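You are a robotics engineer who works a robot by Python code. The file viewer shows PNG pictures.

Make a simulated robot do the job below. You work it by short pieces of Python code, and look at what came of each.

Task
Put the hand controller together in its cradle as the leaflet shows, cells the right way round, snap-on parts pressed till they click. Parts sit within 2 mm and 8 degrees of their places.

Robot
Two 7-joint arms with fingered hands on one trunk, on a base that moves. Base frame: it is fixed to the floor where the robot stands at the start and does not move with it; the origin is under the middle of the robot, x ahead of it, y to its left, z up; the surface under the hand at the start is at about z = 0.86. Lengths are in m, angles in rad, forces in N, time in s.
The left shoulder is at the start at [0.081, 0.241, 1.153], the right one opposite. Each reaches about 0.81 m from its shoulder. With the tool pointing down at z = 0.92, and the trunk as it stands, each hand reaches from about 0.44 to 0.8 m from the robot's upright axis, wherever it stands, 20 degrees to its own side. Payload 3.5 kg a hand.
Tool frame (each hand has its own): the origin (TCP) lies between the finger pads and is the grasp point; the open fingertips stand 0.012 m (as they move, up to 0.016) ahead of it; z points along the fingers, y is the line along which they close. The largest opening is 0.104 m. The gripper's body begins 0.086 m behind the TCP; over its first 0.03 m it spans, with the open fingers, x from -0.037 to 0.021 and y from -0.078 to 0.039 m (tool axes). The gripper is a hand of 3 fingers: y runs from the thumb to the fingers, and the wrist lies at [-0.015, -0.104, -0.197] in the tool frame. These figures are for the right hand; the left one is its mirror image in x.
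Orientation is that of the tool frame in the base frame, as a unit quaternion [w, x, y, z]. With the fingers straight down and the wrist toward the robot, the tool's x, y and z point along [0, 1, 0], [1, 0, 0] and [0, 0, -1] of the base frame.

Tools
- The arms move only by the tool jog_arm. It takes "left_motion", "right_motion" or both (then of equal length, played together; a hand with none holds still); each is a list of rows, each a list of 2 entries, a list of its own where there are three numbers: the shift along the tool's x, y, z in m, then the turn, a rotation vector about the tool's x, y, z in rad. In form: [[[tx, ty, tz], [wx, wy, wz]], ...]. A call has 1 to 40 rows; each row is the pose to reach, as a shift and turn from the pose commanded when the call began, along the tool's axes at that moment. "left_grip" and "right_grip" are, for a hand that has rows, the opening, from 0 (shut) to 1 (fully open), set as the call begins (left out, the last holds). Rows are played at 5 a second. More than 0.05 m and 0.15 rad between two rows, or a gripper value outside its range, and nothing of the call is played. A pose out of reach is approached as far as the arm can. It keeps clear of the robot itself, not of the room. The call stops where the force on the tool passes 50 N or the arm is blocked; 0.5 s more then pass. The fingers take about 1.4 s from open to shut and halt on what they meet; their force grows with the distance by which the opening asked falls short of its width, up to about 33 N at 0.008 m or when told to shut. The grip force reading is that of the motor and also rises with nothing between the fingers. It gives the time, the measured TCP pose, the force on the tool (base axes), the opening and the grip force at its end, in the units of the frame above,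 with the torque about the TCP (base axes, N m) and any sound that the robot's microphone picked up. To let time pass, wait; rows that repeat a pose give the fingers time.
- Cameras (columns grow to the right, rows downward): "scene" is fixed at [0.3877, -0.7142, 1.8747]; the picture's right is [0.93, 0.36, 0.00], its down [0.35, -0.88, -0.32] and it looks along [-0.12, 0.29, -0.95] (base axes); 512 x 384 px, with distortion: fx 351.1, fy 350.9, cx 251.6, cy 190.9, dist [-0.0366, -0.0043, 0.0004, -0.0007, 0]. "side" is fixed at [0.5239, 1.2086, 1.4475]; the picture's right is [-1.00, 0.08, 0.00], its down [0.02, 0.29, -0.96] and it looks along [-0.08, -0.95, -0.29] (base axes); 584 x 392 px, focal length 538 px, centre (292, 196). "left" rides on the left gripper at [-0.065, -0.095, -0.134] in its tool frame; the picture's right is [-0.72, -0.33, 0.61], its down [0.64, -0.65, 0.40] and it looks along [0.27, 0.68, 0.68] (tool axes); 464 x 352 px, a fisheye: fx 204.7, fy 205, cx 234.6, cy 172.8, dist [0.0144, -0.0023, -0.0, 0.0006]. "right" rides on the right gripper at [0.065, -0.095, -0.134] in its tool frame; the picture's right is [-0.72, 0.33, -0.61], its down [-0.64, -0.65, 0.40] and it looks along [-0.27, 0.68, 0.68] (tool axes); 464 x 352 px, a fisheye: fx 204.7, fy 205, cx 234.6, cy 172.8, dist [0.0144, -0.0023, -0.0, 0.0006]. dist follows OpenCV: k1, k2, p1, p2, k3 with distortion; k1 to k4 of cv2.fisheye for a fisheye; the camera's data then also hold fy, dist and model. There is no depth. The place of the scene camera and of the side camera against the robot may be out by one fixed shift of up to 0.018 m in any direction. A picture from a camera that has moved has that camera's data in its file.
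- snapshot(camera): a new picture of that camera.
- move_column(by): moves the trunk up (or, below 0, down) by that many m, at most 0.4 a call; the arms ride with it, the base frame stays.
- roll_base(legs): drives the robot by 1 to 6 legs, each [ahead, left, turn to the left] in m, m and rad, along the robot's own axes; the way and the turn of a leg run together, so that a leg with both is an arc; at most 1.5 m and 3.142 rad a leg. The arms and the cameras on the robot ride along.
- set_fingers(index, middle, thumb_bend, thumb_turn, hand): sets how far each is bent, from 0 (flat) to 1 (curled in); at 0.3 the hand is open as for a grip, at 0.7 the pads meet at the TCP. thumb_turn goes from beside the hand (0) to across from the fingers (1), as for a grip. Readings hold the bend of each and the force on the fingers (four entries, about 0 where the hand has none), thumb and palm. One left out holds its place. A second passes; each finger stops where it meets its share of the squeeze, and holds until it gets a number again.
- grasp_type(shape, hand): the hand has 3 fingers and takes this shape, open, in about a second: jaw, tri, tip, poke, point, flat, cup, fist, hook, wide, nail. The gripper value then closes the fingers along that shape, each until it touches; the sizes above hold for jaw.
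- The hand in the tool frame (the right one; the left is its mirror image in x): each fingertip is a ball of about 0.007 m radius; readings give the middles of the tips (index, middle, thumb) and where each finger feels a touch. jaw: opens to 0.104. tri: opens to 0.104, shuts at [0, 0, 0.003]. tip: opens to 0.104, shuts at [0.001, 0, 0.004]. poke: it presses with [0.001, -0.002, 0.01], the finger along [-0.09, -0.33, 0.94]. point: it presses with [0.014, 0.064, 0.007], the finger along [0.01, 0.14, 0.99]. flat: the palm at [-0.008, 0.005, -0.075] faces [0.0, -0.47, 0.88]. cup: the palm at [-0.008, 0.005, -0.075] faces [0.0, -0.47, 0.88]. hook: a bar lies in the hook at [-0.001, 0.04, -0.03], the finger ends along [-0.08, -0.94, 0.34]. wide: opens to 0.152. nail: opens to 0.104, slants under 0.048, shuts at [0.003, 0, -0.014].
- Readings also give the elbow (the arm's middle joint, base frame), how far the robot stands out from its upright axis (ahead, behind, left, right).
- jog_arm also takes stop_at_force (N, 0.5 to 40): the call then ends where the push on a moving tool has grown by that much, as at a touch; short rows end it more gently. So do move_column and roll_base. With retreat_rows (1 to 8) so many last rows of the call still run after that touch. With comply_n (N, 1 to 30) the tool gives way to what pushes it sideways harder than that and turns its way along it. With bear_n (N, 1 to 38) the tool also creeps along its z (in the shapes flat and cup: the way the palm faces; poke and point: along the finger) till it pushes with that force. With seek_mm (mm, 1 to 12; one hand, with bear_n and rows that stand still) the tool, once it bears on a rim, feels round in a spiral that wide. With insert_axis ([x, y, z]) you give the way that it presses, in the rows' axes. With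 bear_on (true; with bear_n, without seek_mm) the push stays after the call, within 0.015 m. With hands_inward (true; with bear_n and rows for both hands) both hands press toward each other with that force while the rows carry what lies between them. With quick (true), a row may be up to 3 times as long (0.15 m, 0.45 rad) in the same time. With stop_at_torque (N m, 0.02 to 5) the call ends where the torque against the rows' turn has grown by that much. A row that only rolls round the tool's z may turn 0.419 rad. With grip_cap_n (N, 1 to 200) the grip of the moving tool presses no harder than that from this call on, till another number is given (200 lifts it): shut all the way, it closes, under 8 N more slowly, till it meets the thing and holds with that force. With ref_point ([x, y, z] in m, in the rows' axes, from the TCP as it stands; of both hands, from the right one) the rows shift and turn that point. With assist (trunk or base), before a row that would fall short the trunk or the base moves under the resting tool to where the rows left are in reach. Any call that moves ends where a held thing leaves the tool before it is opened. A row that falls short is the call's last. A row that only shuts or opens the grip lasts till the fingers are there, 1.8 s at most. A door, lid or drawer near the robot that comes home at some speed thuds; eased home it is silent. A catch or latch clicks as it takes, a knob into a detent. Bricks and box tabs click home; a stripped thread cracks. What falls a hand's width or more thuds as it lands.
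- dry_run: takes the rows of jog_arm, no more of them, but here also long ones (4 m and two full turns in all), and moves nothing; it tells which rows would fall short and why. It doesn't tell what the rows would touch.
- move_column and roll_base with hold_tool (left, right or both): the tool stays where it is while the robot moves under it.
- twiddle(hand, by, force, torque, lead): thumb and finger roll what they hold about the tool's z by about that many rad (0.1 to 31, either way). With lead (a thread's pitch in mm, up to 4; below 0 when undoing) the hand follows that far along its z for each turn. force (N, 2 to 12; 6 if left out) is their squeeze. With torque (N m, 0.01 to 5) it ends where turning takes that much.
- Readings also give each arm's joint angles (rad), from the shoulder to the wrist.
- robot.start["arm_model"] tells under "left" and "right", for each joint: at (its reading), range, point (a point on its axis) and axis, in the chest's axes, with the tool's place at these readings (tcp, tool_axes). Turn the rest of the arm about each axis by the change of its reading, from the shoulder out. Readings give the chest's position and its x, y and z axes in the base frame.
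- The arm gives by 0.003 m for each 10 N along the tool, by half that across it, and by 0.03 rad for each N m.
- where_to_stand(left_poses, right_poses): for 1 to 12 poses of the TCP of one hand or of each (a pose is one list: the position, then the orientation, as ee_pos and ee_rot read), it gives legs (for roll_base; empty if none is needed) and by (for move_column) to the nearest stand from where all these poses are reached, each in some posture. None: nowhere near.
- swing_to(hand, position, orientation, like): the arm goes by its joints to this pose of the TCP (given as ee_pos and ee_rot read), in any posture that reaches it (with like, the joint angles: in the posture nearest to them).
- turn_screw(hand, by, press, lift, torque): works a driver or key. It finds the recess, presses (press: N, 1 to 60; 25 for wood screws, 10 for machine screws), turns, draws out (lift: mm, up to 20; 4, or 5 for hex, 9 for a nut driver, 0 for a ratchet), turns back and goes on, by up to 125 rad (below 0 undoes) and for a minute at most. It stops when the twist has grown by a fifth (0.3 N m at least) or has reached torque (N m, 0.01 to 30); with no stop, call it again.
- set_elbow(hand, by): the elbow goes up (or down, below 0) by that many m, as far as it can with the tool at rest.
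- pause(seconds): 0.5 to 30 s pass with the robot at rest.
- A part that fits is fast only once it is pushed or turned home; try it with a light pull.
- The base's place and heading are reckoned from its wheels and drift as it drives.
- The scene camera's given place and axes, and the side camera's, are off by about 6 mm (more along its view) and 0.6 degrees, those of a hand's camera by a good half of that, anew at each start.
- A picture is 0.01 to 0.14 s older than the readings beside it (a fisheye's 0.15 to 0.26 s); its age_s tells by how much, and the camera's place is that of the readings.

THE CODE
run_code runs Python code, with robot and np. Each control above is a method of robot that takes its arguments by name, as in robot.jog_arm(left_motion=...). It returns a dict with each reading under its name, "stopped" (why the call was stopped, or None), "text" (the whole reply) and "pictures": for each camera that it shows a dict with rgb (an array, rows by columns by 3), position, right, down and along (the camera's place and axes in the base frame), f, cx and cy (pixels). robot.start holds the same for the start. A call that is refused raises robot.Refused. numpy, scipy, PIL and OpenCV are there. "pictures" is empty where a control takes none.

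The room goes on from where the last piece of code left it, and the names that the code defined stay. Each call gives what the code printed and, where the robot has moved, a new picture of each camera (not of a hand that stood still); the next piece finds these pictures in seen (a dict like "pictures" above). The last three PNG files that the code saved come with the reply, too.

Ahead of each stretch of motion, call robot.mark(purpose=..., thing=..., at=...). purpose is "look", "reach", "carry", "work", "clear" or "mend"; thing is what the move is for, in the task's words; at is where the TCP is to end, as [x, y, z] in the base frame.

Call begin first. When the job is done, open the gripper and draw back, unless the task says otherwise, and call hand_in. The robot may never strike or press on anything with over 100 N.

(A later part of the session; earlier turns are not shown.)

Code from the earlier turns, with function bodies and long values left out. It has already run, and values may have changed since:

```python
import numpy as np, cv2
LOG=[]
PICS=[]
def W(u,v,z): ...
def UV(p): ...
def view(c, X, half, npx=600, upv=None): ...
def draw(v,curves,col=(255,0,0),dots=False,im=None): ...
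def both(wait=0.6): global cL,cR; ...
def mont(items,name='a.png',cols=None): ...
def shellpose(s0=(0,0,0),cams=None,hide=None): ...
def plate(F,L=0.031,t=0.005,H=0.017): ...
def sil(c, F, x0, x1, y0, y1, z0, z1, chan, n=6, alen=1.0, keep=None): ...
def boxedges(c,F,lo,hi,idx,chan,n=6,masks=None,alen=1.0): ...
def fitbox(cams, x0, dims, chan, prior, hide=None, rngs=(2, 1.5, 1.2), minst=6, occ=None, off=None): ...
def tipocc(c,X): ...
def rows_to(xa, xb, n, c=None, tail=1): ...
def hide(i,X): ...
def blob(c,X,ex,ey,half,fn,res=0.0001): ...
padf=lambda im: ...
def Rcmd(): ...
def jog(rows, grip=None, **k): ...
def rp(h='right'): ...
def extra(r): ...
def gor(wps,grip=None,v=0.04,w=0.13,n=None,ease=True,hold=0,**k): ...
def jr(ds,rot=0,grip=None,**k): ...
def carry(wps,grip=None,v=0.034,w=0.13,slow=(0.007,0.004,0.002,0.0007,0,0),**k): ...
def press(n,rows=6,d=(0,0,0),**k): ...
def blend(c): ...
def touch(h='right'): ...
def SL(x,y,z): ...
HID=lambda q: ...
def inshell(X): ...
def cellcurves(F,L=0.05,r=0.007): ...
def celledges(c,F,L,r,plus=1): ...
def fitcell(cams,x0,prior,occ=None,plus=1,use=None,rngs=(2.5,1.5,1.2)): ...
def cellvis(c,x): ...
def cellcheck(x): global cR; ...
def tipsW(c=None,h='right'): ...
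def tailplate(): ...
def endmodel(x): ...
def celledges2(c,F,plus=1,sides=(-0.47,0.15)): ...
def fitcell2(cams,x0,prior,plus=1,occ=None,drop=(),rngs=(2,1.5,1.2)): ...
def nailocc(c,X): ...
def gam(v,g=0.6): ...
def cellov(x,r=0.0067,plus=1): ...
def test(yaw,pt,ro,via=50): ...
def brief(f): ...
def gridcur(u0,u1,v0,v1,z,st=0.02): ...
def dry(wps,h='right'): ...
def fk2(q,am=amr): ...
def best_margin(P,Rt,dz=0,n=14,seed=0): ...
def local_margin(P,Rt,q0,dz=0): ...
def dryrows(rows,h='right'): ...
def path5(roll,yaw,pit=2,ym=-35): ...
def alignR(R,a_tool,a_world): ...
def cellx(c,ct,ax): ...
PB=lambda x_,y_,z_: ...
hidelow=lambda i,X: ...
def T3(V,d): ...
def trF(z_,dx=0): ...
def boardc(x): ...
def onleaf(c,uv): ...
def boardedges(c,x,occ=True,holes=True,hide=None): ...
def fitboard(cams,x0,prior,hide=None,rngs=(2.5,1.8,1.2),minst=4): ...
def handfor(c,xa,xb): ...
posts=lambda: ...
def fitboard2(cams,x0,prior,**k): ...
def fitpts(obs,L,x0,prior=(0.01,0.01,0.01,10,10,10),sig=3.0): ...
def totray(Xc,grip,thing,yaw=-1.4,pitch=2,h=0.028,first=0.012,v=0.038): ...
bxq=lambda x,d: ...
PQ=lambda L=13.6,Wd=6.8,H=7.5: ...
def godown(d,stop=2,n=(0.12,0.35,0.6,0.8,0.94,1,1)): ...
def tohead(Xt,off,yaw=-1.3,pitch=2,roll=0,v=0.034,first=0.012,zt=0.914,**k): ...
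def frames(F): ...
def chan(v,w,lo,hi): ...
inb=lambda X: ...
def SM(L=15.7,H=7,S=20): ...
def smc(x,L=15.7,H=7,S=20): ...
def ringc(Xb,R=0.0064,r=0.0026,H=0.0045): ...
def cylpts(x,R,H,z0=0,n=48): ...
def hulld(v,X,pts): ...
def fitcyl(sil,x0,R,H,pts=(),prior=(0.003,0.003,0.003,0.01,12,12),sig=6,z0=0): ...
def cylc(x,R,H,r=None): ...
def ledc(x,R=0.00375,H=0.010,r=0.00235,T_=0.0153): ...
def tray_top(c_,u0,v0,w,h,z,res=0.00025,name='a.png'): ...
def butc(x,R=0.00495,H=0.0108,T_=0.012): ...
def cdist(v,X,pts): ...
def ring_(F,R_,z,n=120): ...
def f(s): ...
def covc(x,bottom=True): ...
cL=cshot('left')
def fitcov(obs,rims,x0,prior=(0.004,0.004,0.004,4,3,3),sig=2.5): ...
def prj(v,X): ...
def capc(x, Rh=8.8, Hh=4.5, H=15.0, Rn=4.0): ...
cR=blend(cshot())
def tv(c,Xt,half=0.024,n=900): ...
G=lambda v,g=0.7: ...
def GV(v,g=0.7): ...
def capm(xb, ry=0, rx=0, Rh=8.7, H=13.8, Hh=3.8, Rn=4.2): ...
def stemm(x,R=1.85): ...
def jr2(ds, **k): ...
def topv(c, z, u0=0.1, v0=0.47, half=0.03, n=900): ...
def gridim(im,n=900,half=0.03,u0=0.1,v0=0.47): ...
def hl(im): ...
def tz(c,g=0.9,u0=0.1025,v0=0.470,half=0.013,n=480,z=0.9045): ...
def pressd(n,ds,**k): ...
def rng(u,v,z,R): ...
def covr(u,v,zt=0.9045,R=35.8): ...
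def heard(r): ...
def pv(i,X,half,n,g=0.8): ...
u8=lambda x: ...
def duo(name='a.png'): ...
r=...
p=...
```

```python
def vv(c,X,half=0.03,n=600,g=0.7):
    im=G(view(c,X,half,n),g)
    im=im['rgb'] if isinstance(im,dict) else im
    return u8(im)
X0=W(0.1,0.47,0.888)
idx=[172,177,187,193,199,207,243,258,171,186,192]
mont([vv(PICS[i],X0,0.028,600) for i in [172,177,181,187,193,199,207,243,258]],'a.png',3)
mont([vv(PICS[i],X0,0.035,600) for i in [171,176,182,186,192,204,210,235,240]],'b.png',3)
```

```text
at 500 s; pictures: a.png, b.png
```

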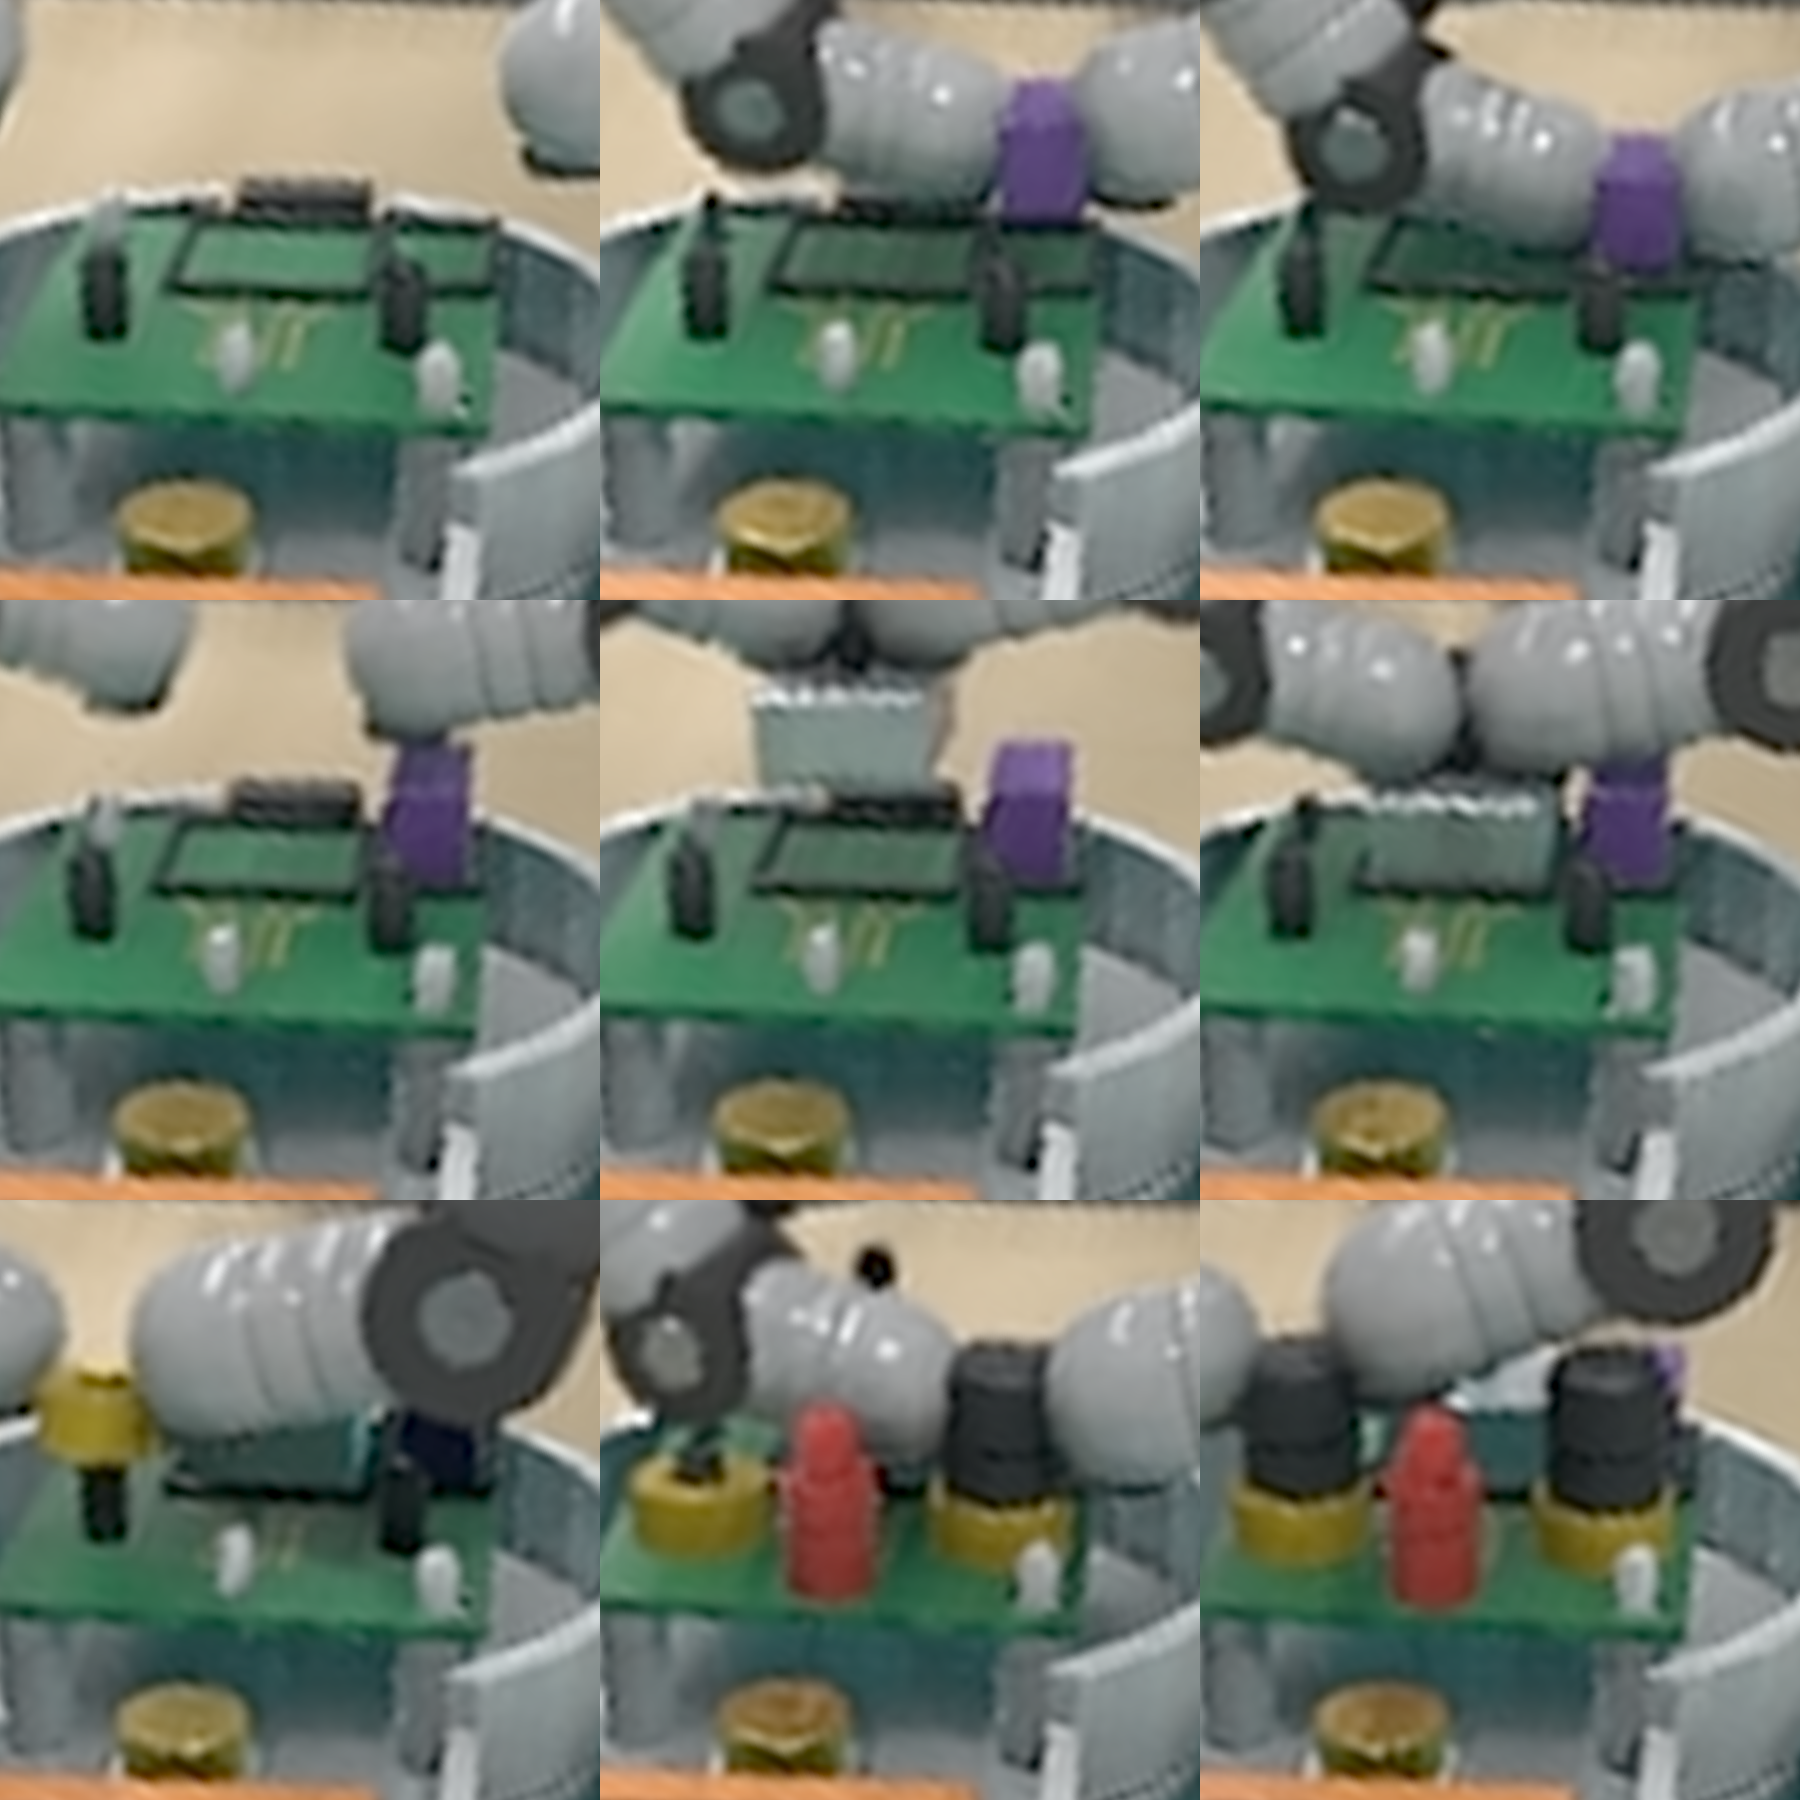

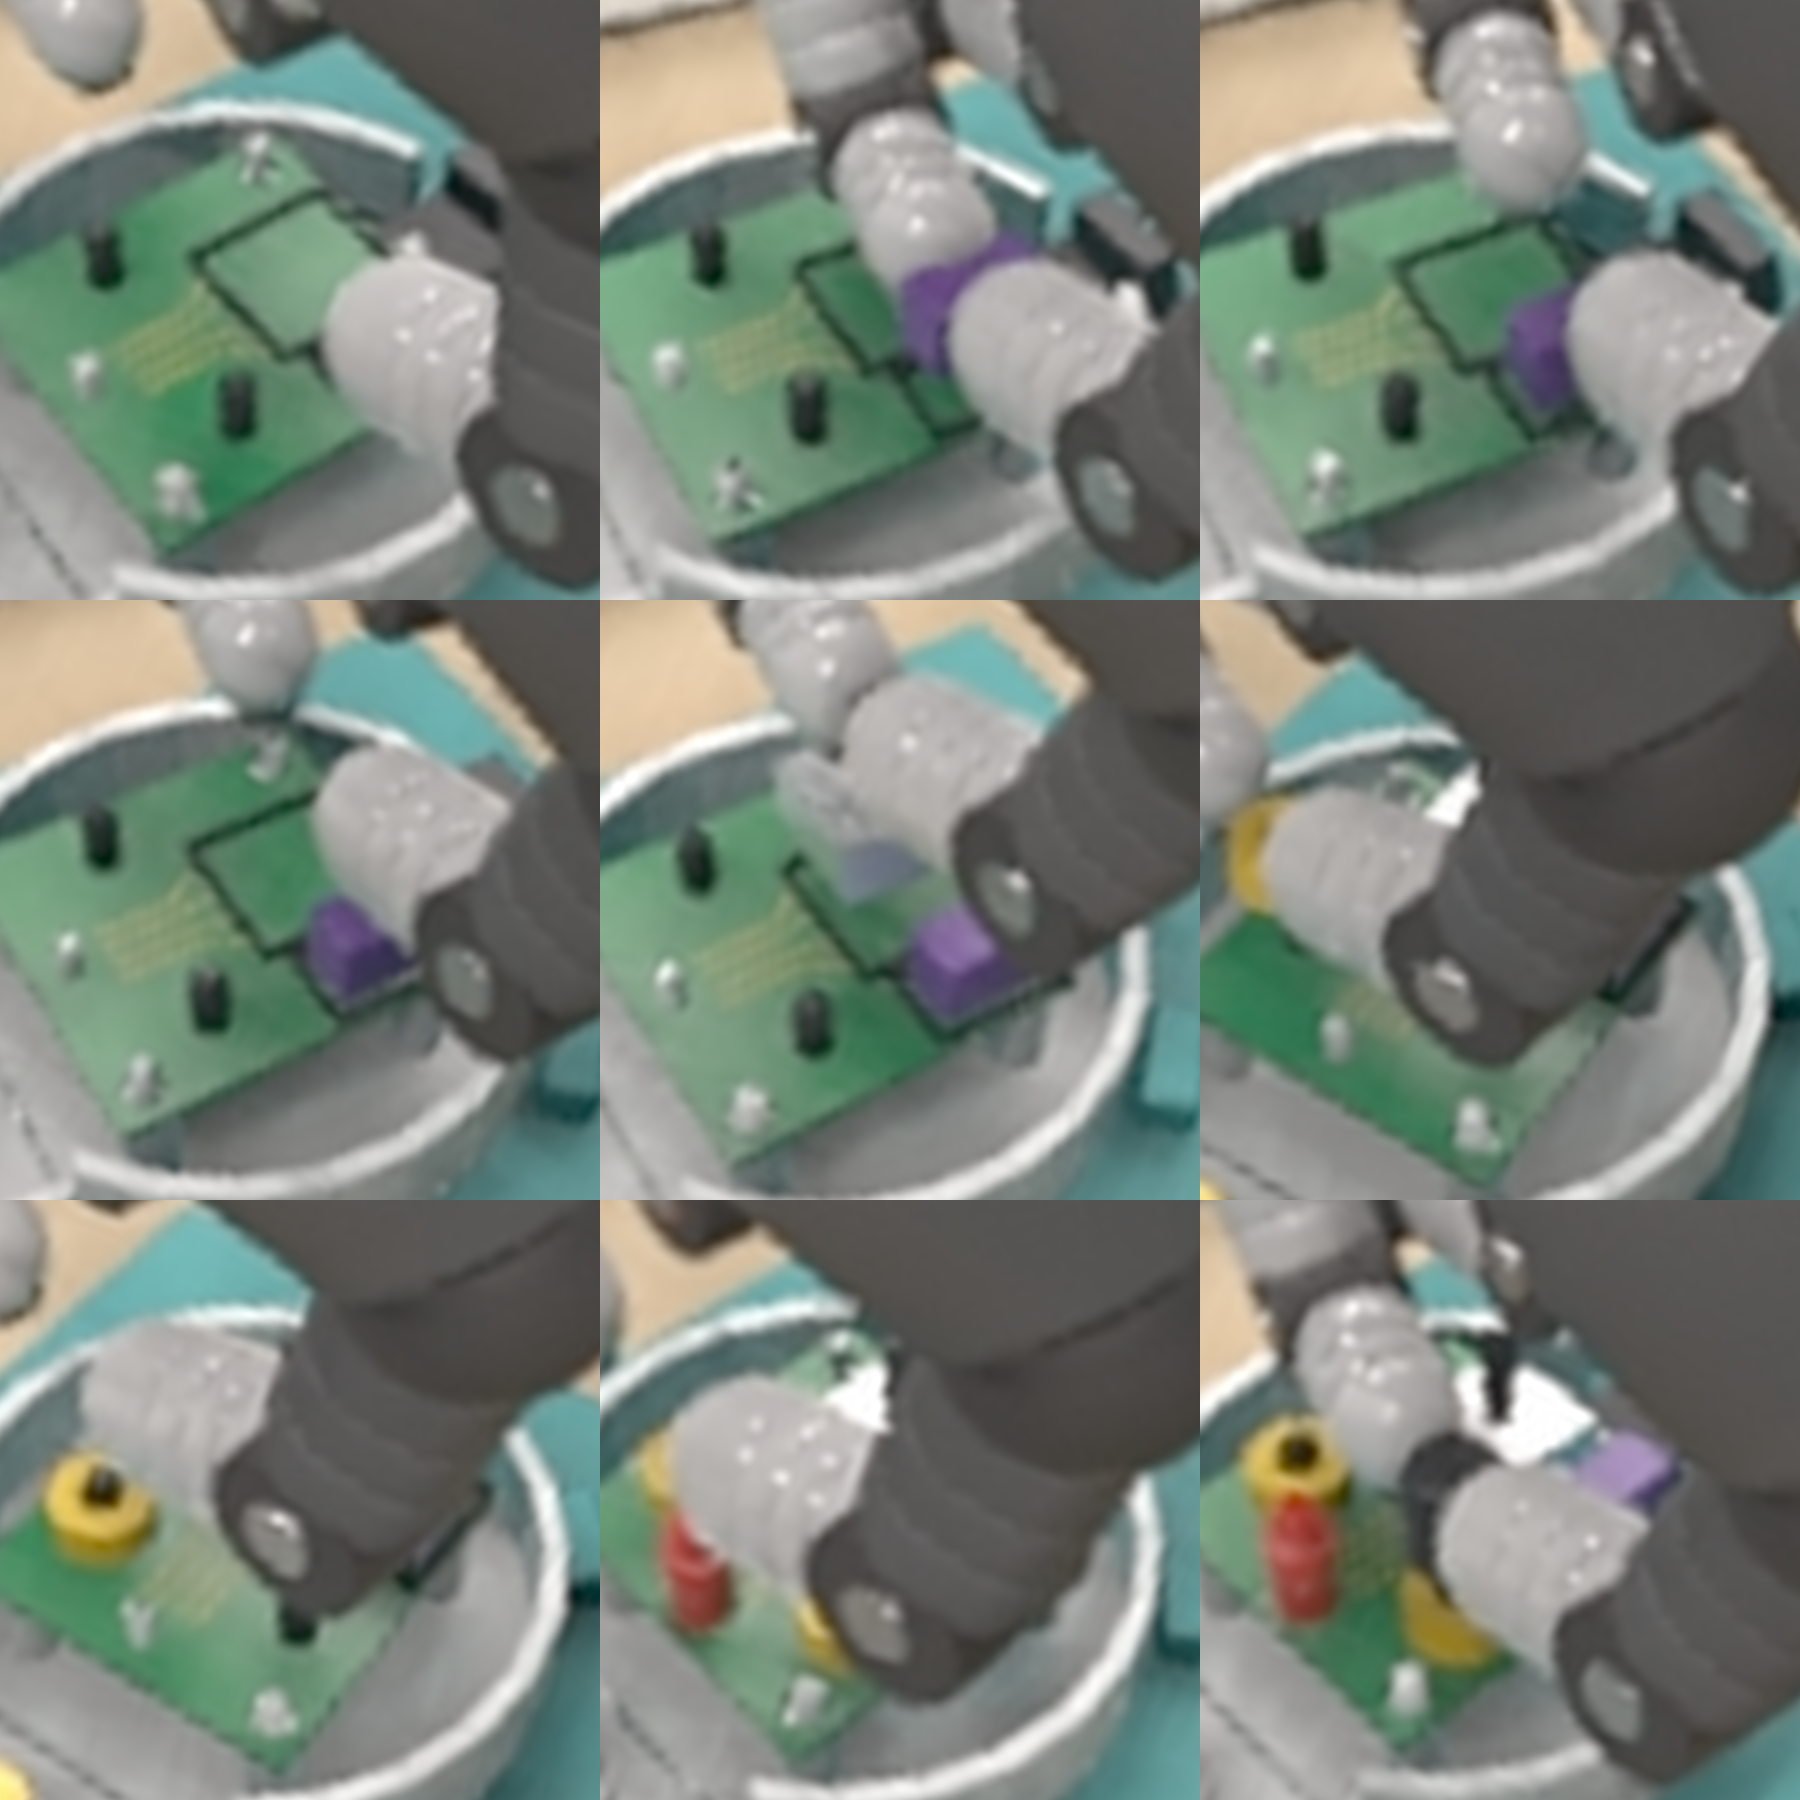

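```python
robot.mark(purpose='mend',thing='stick module',at=list(W(0.1005,0.4703,0.9218)))
r=jr([(0,-0.0012,0),(0.0002,-0.0024,-0.0002),(0.0003,-0.0035,-0.0005),(0.0003,-0.0041,-0.0008),(0.0003,-0.0041,-0.0008),(0.0003,-0.0041,-0.0008)])
heard(r); both(0); duo()
```

```text
t 501.7 uvz [0.1003 0.4708 0.9225] ang [-1.6  1.1  0.6] F [-0.1  0.3 -0.7] open 0.0096 ff 8.5 7.0 11.7 
reg n 44 rms px 0.11 d [ 0.2 -0.2  0.6 -1.1  1.9 -0.1] tcp [0.1006 0.4713 0.9212]
   reg ang [-1.78  1.03  0.57] cam [0.1001 0.4707 0.9212]
at 502 s; pictures: scene, right, side, a.png
```

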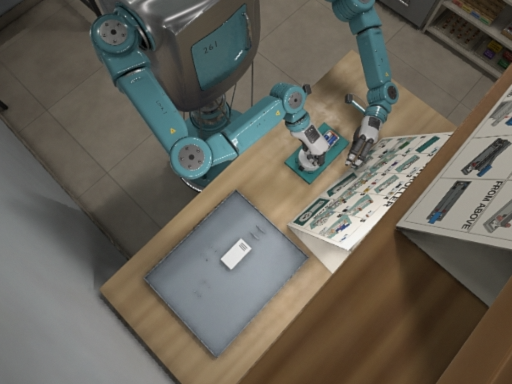

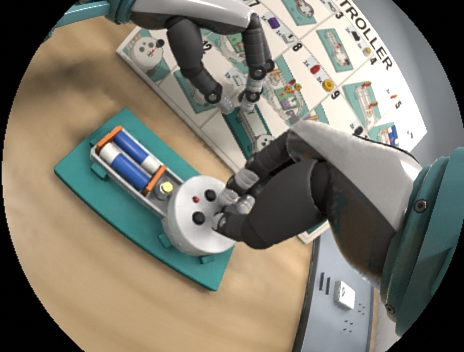

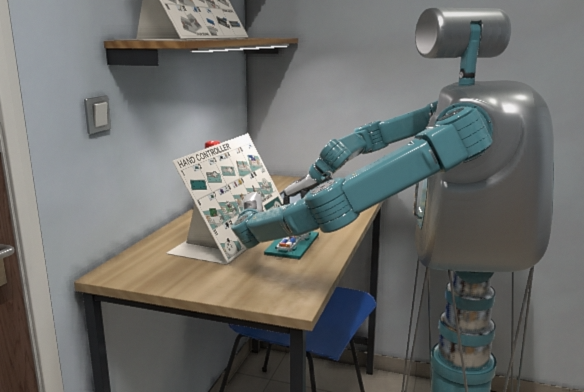

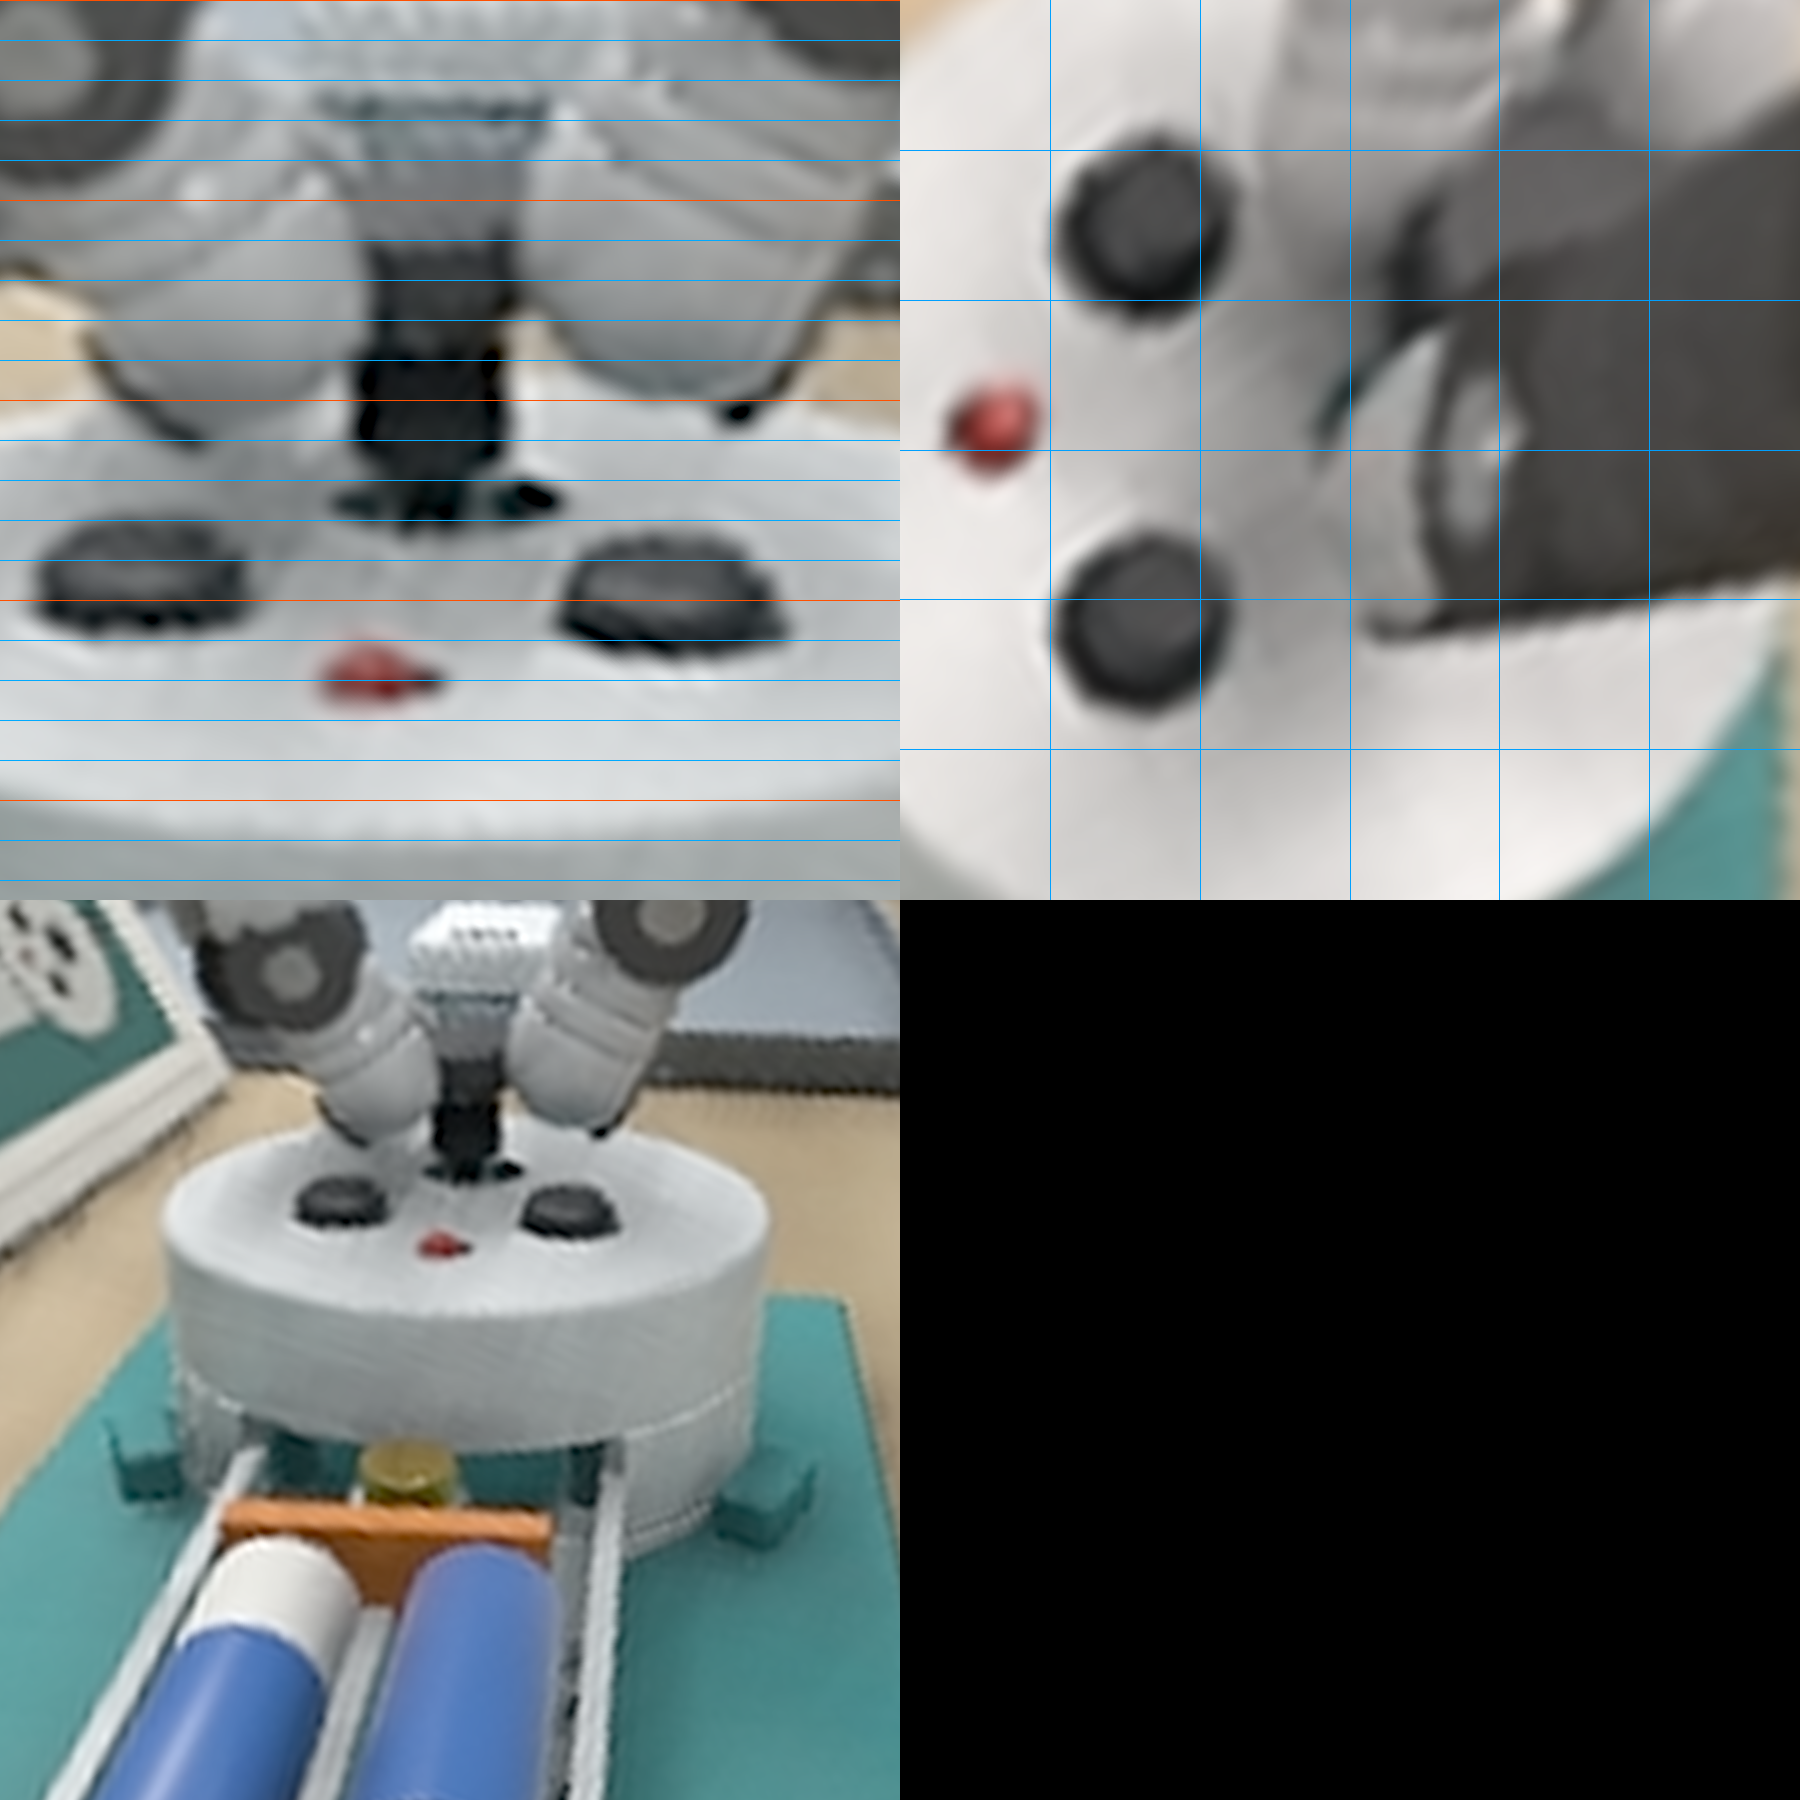

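```python
print(brief(capm)); print(brief(draw))
def capview(x,name='a.png'):
    vR=view(cR,W(0.1025,0.4703,0.913),0.018,900); vL=view(cL,W(0.1025,0.4703,0.913),0.018,900)
    a=draw(vR,capm(x)+[rng(0.1034,0.4705,0.905,6)],im=G(vR,0.6)); b=draw(vL,capm(x)+[rng(0.1034,0.4705,0.905,6)],im=G(vL,0.6))
    mont([a,b,G(vR,0.5),G(vL,0.5)],name,2)
try:
    capview([0.1031,0.4712,0.9078])
except Exception as e:
    import traceback; traceback.print_exc()
```

```text
W + NULL xb (0) =B; W + NULL 1 0 0 (3) W + NULL 0 0 0 (3) - =eu; W + NULL 0 1 0 (3) W + NULL 0 0 0 (3) - =ev; ez np tan + NULL|self np radians + NULL|self ry (1) (1) eu * + np tan + NULL|self np radians + NULL|self rx (1) (1) ev * + =ax, ax; np linalg norm + NULL|self ax (1) /= =ax; np cross + NULL|self ev, ax (2) =e1, e1; np linalg norm + NULL|self e1 (1) /= =e1; np cross + NULL|self ax, e1 (2) =e2; <LIS0> =cs; Rn 0 <TUP2> Rn, H Hh - <TUP2> Rh, H Hh - <TUP2> Rh, H 0.7 - <TUP2> <TUP4> get_iter for_iter:to L4 unpack_sequence =rr, h; cs append + NULL|self np array + NULL|self np linspace + NULL|self 0 2 np pi * 40 (3) get_iter a swap <LIS0> swap get_iter for_iter:to L3 =a; B, ax h * 1000 / + rr 1000 / np cos + NULL|self a (1) e1 * np sin + NULL|self a (1) e2 * + * + list_append jump_backward:to L2 end_for ; swap =a; (1) (1) ; jump_backward:to L1 end_for ; cs RET; swap ; swap =a; reraise
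im pop_jump_if_not_none:to L1 np ascontiguousarray + NULL|self np clip + NULL|self v 'rgb' [] 0 255 (3) astype + NULL|self np uint8 (1) (1) jump_forward:to L2 im =im; curves get_iter for_iter:to L10 =X; np atleast_2d + NULL|self isinstance + NULL X tuple (2) to_bool pop_jump_if_false:to L4 X 0 [] jump_forward:to L5 X (1) =X; proj + NULL v, X (2) =uv; dots to_bool pop_jump_if_true:to L6 len + NULL uv (1) 1 compare_op:bool(==) pop_jump_if_false:to L9 uv get_iter for_iter:to L8 =a; cv2 circle + NULL|self im tuple + NULL np round + NULL|self a 16 * (1) astype + NULL|self int (1) (1) 24 col -1 cv2 LINE_AA 4 (7) ; jump_backward:to L7 end_for ; jump_backward:to L3 cv2 polylines + NULL|self im np round + NULL|self uv 16 * (1) astype + NULL|self np int32 (1) <LIS1> False col 1 cv2 LINE_AA 4 (7) ; jump_backward:to L3 end_for ; im RET;
at 502 s; pictures: a.png
```

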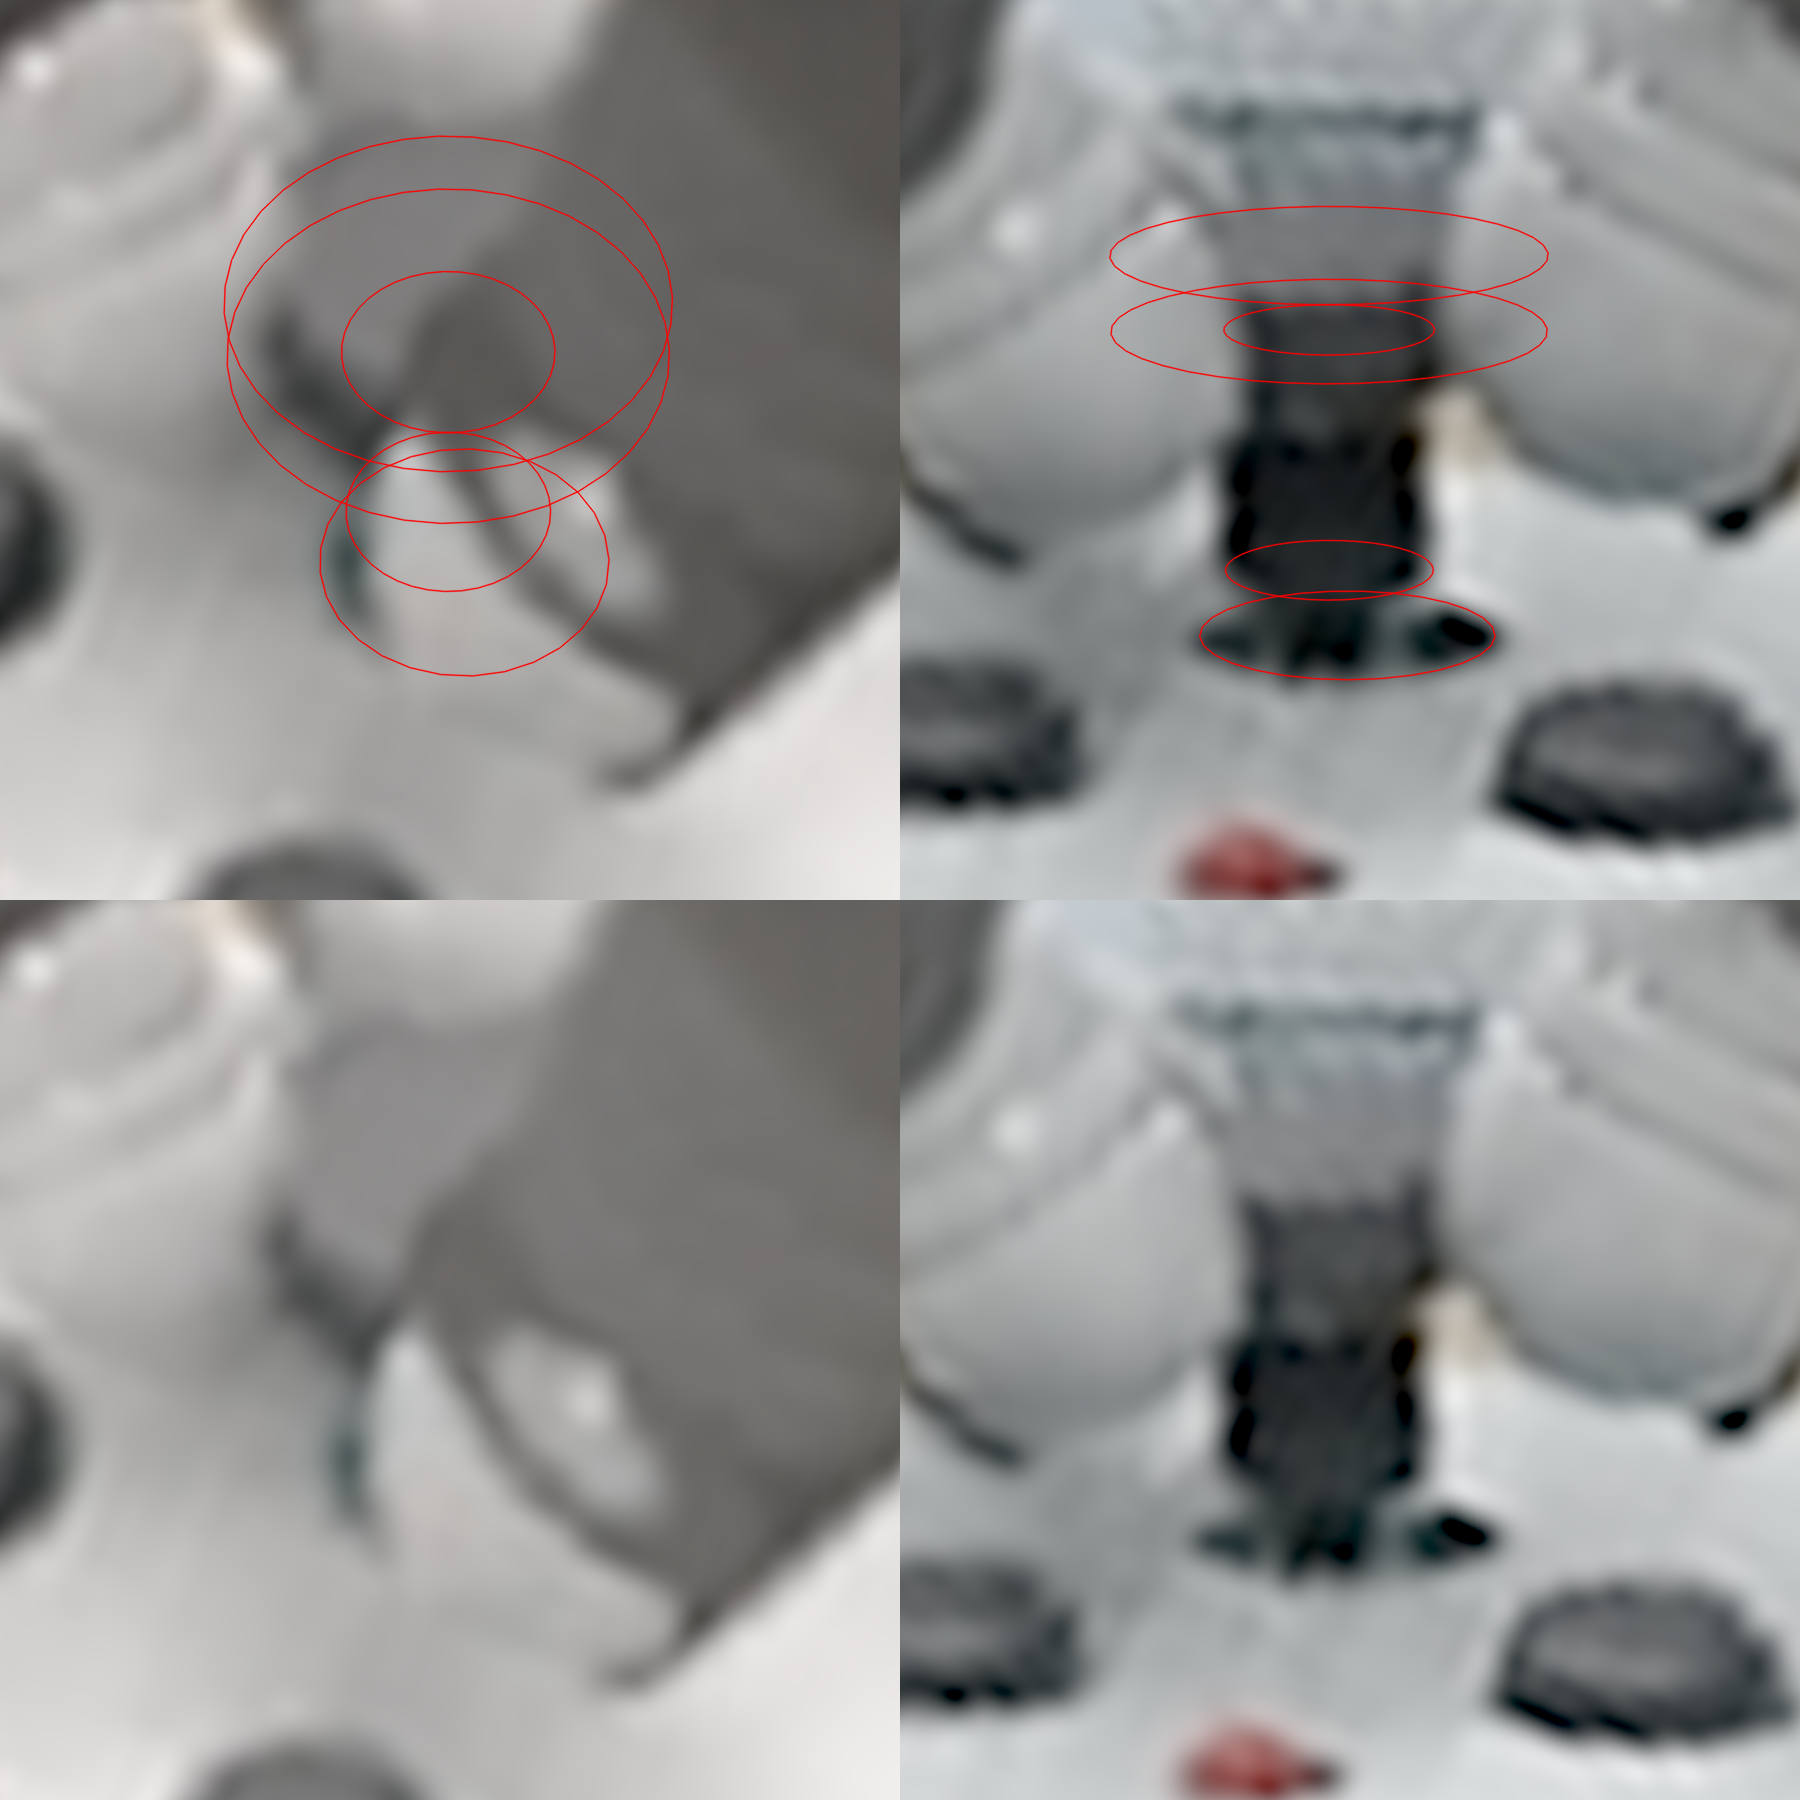

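```python
for r in LOG[-4:]:
    print(r.get('t'),r['right_fingertips'],r['right_touch'],r['right_finger forces'])
import inspect
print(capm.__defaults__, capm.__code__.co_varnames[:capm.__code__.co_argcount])
n=len(PICS); print(n)
ids=[341,343,345,347,349,351,353]
mont([vv(PICS[i],W(0.1025,0.4703,0.913),0.018,450,0.5) for i in ids]+[np.zeros((450,450,3),np.uint8)]+[vv(PICS[i+1],W(0.1025,0.4703,0.913),0.018,450,0.5) for i in ids],'a.png',4)
```

```text
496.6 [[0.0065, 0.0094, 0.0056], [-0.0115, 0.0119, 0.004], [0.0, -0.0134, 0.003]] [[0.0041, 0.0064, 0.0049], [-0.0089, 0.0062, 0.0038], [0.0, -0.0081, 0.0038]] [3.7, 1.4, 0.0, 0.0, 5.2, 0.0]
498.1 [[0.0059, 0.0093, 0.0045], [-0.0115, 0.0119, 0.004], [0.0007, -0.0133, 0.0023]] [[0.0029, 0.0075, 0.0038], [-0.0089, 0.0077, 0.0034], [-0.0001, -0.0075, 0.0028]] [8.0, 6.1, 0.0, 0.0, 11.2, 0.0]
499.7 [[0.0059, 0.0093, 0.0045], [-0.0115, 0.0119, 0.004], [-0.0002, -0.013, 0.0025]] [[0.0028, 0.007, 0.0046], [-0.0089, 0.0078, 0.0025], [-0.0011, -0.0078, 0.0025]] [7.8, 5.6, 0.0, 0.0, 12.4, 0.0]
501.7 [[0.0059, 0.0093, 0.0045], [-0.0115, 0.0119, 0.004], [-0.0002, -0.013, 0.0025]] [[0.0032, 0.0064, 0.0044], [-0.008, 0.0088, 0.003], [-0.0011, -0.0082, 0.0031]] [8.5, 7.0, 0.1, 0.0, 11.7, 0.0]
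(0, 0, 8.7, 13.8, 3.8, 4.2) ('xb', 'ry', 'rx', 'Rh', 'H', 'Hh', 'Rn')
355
at 502 s; pictures: a.png
```

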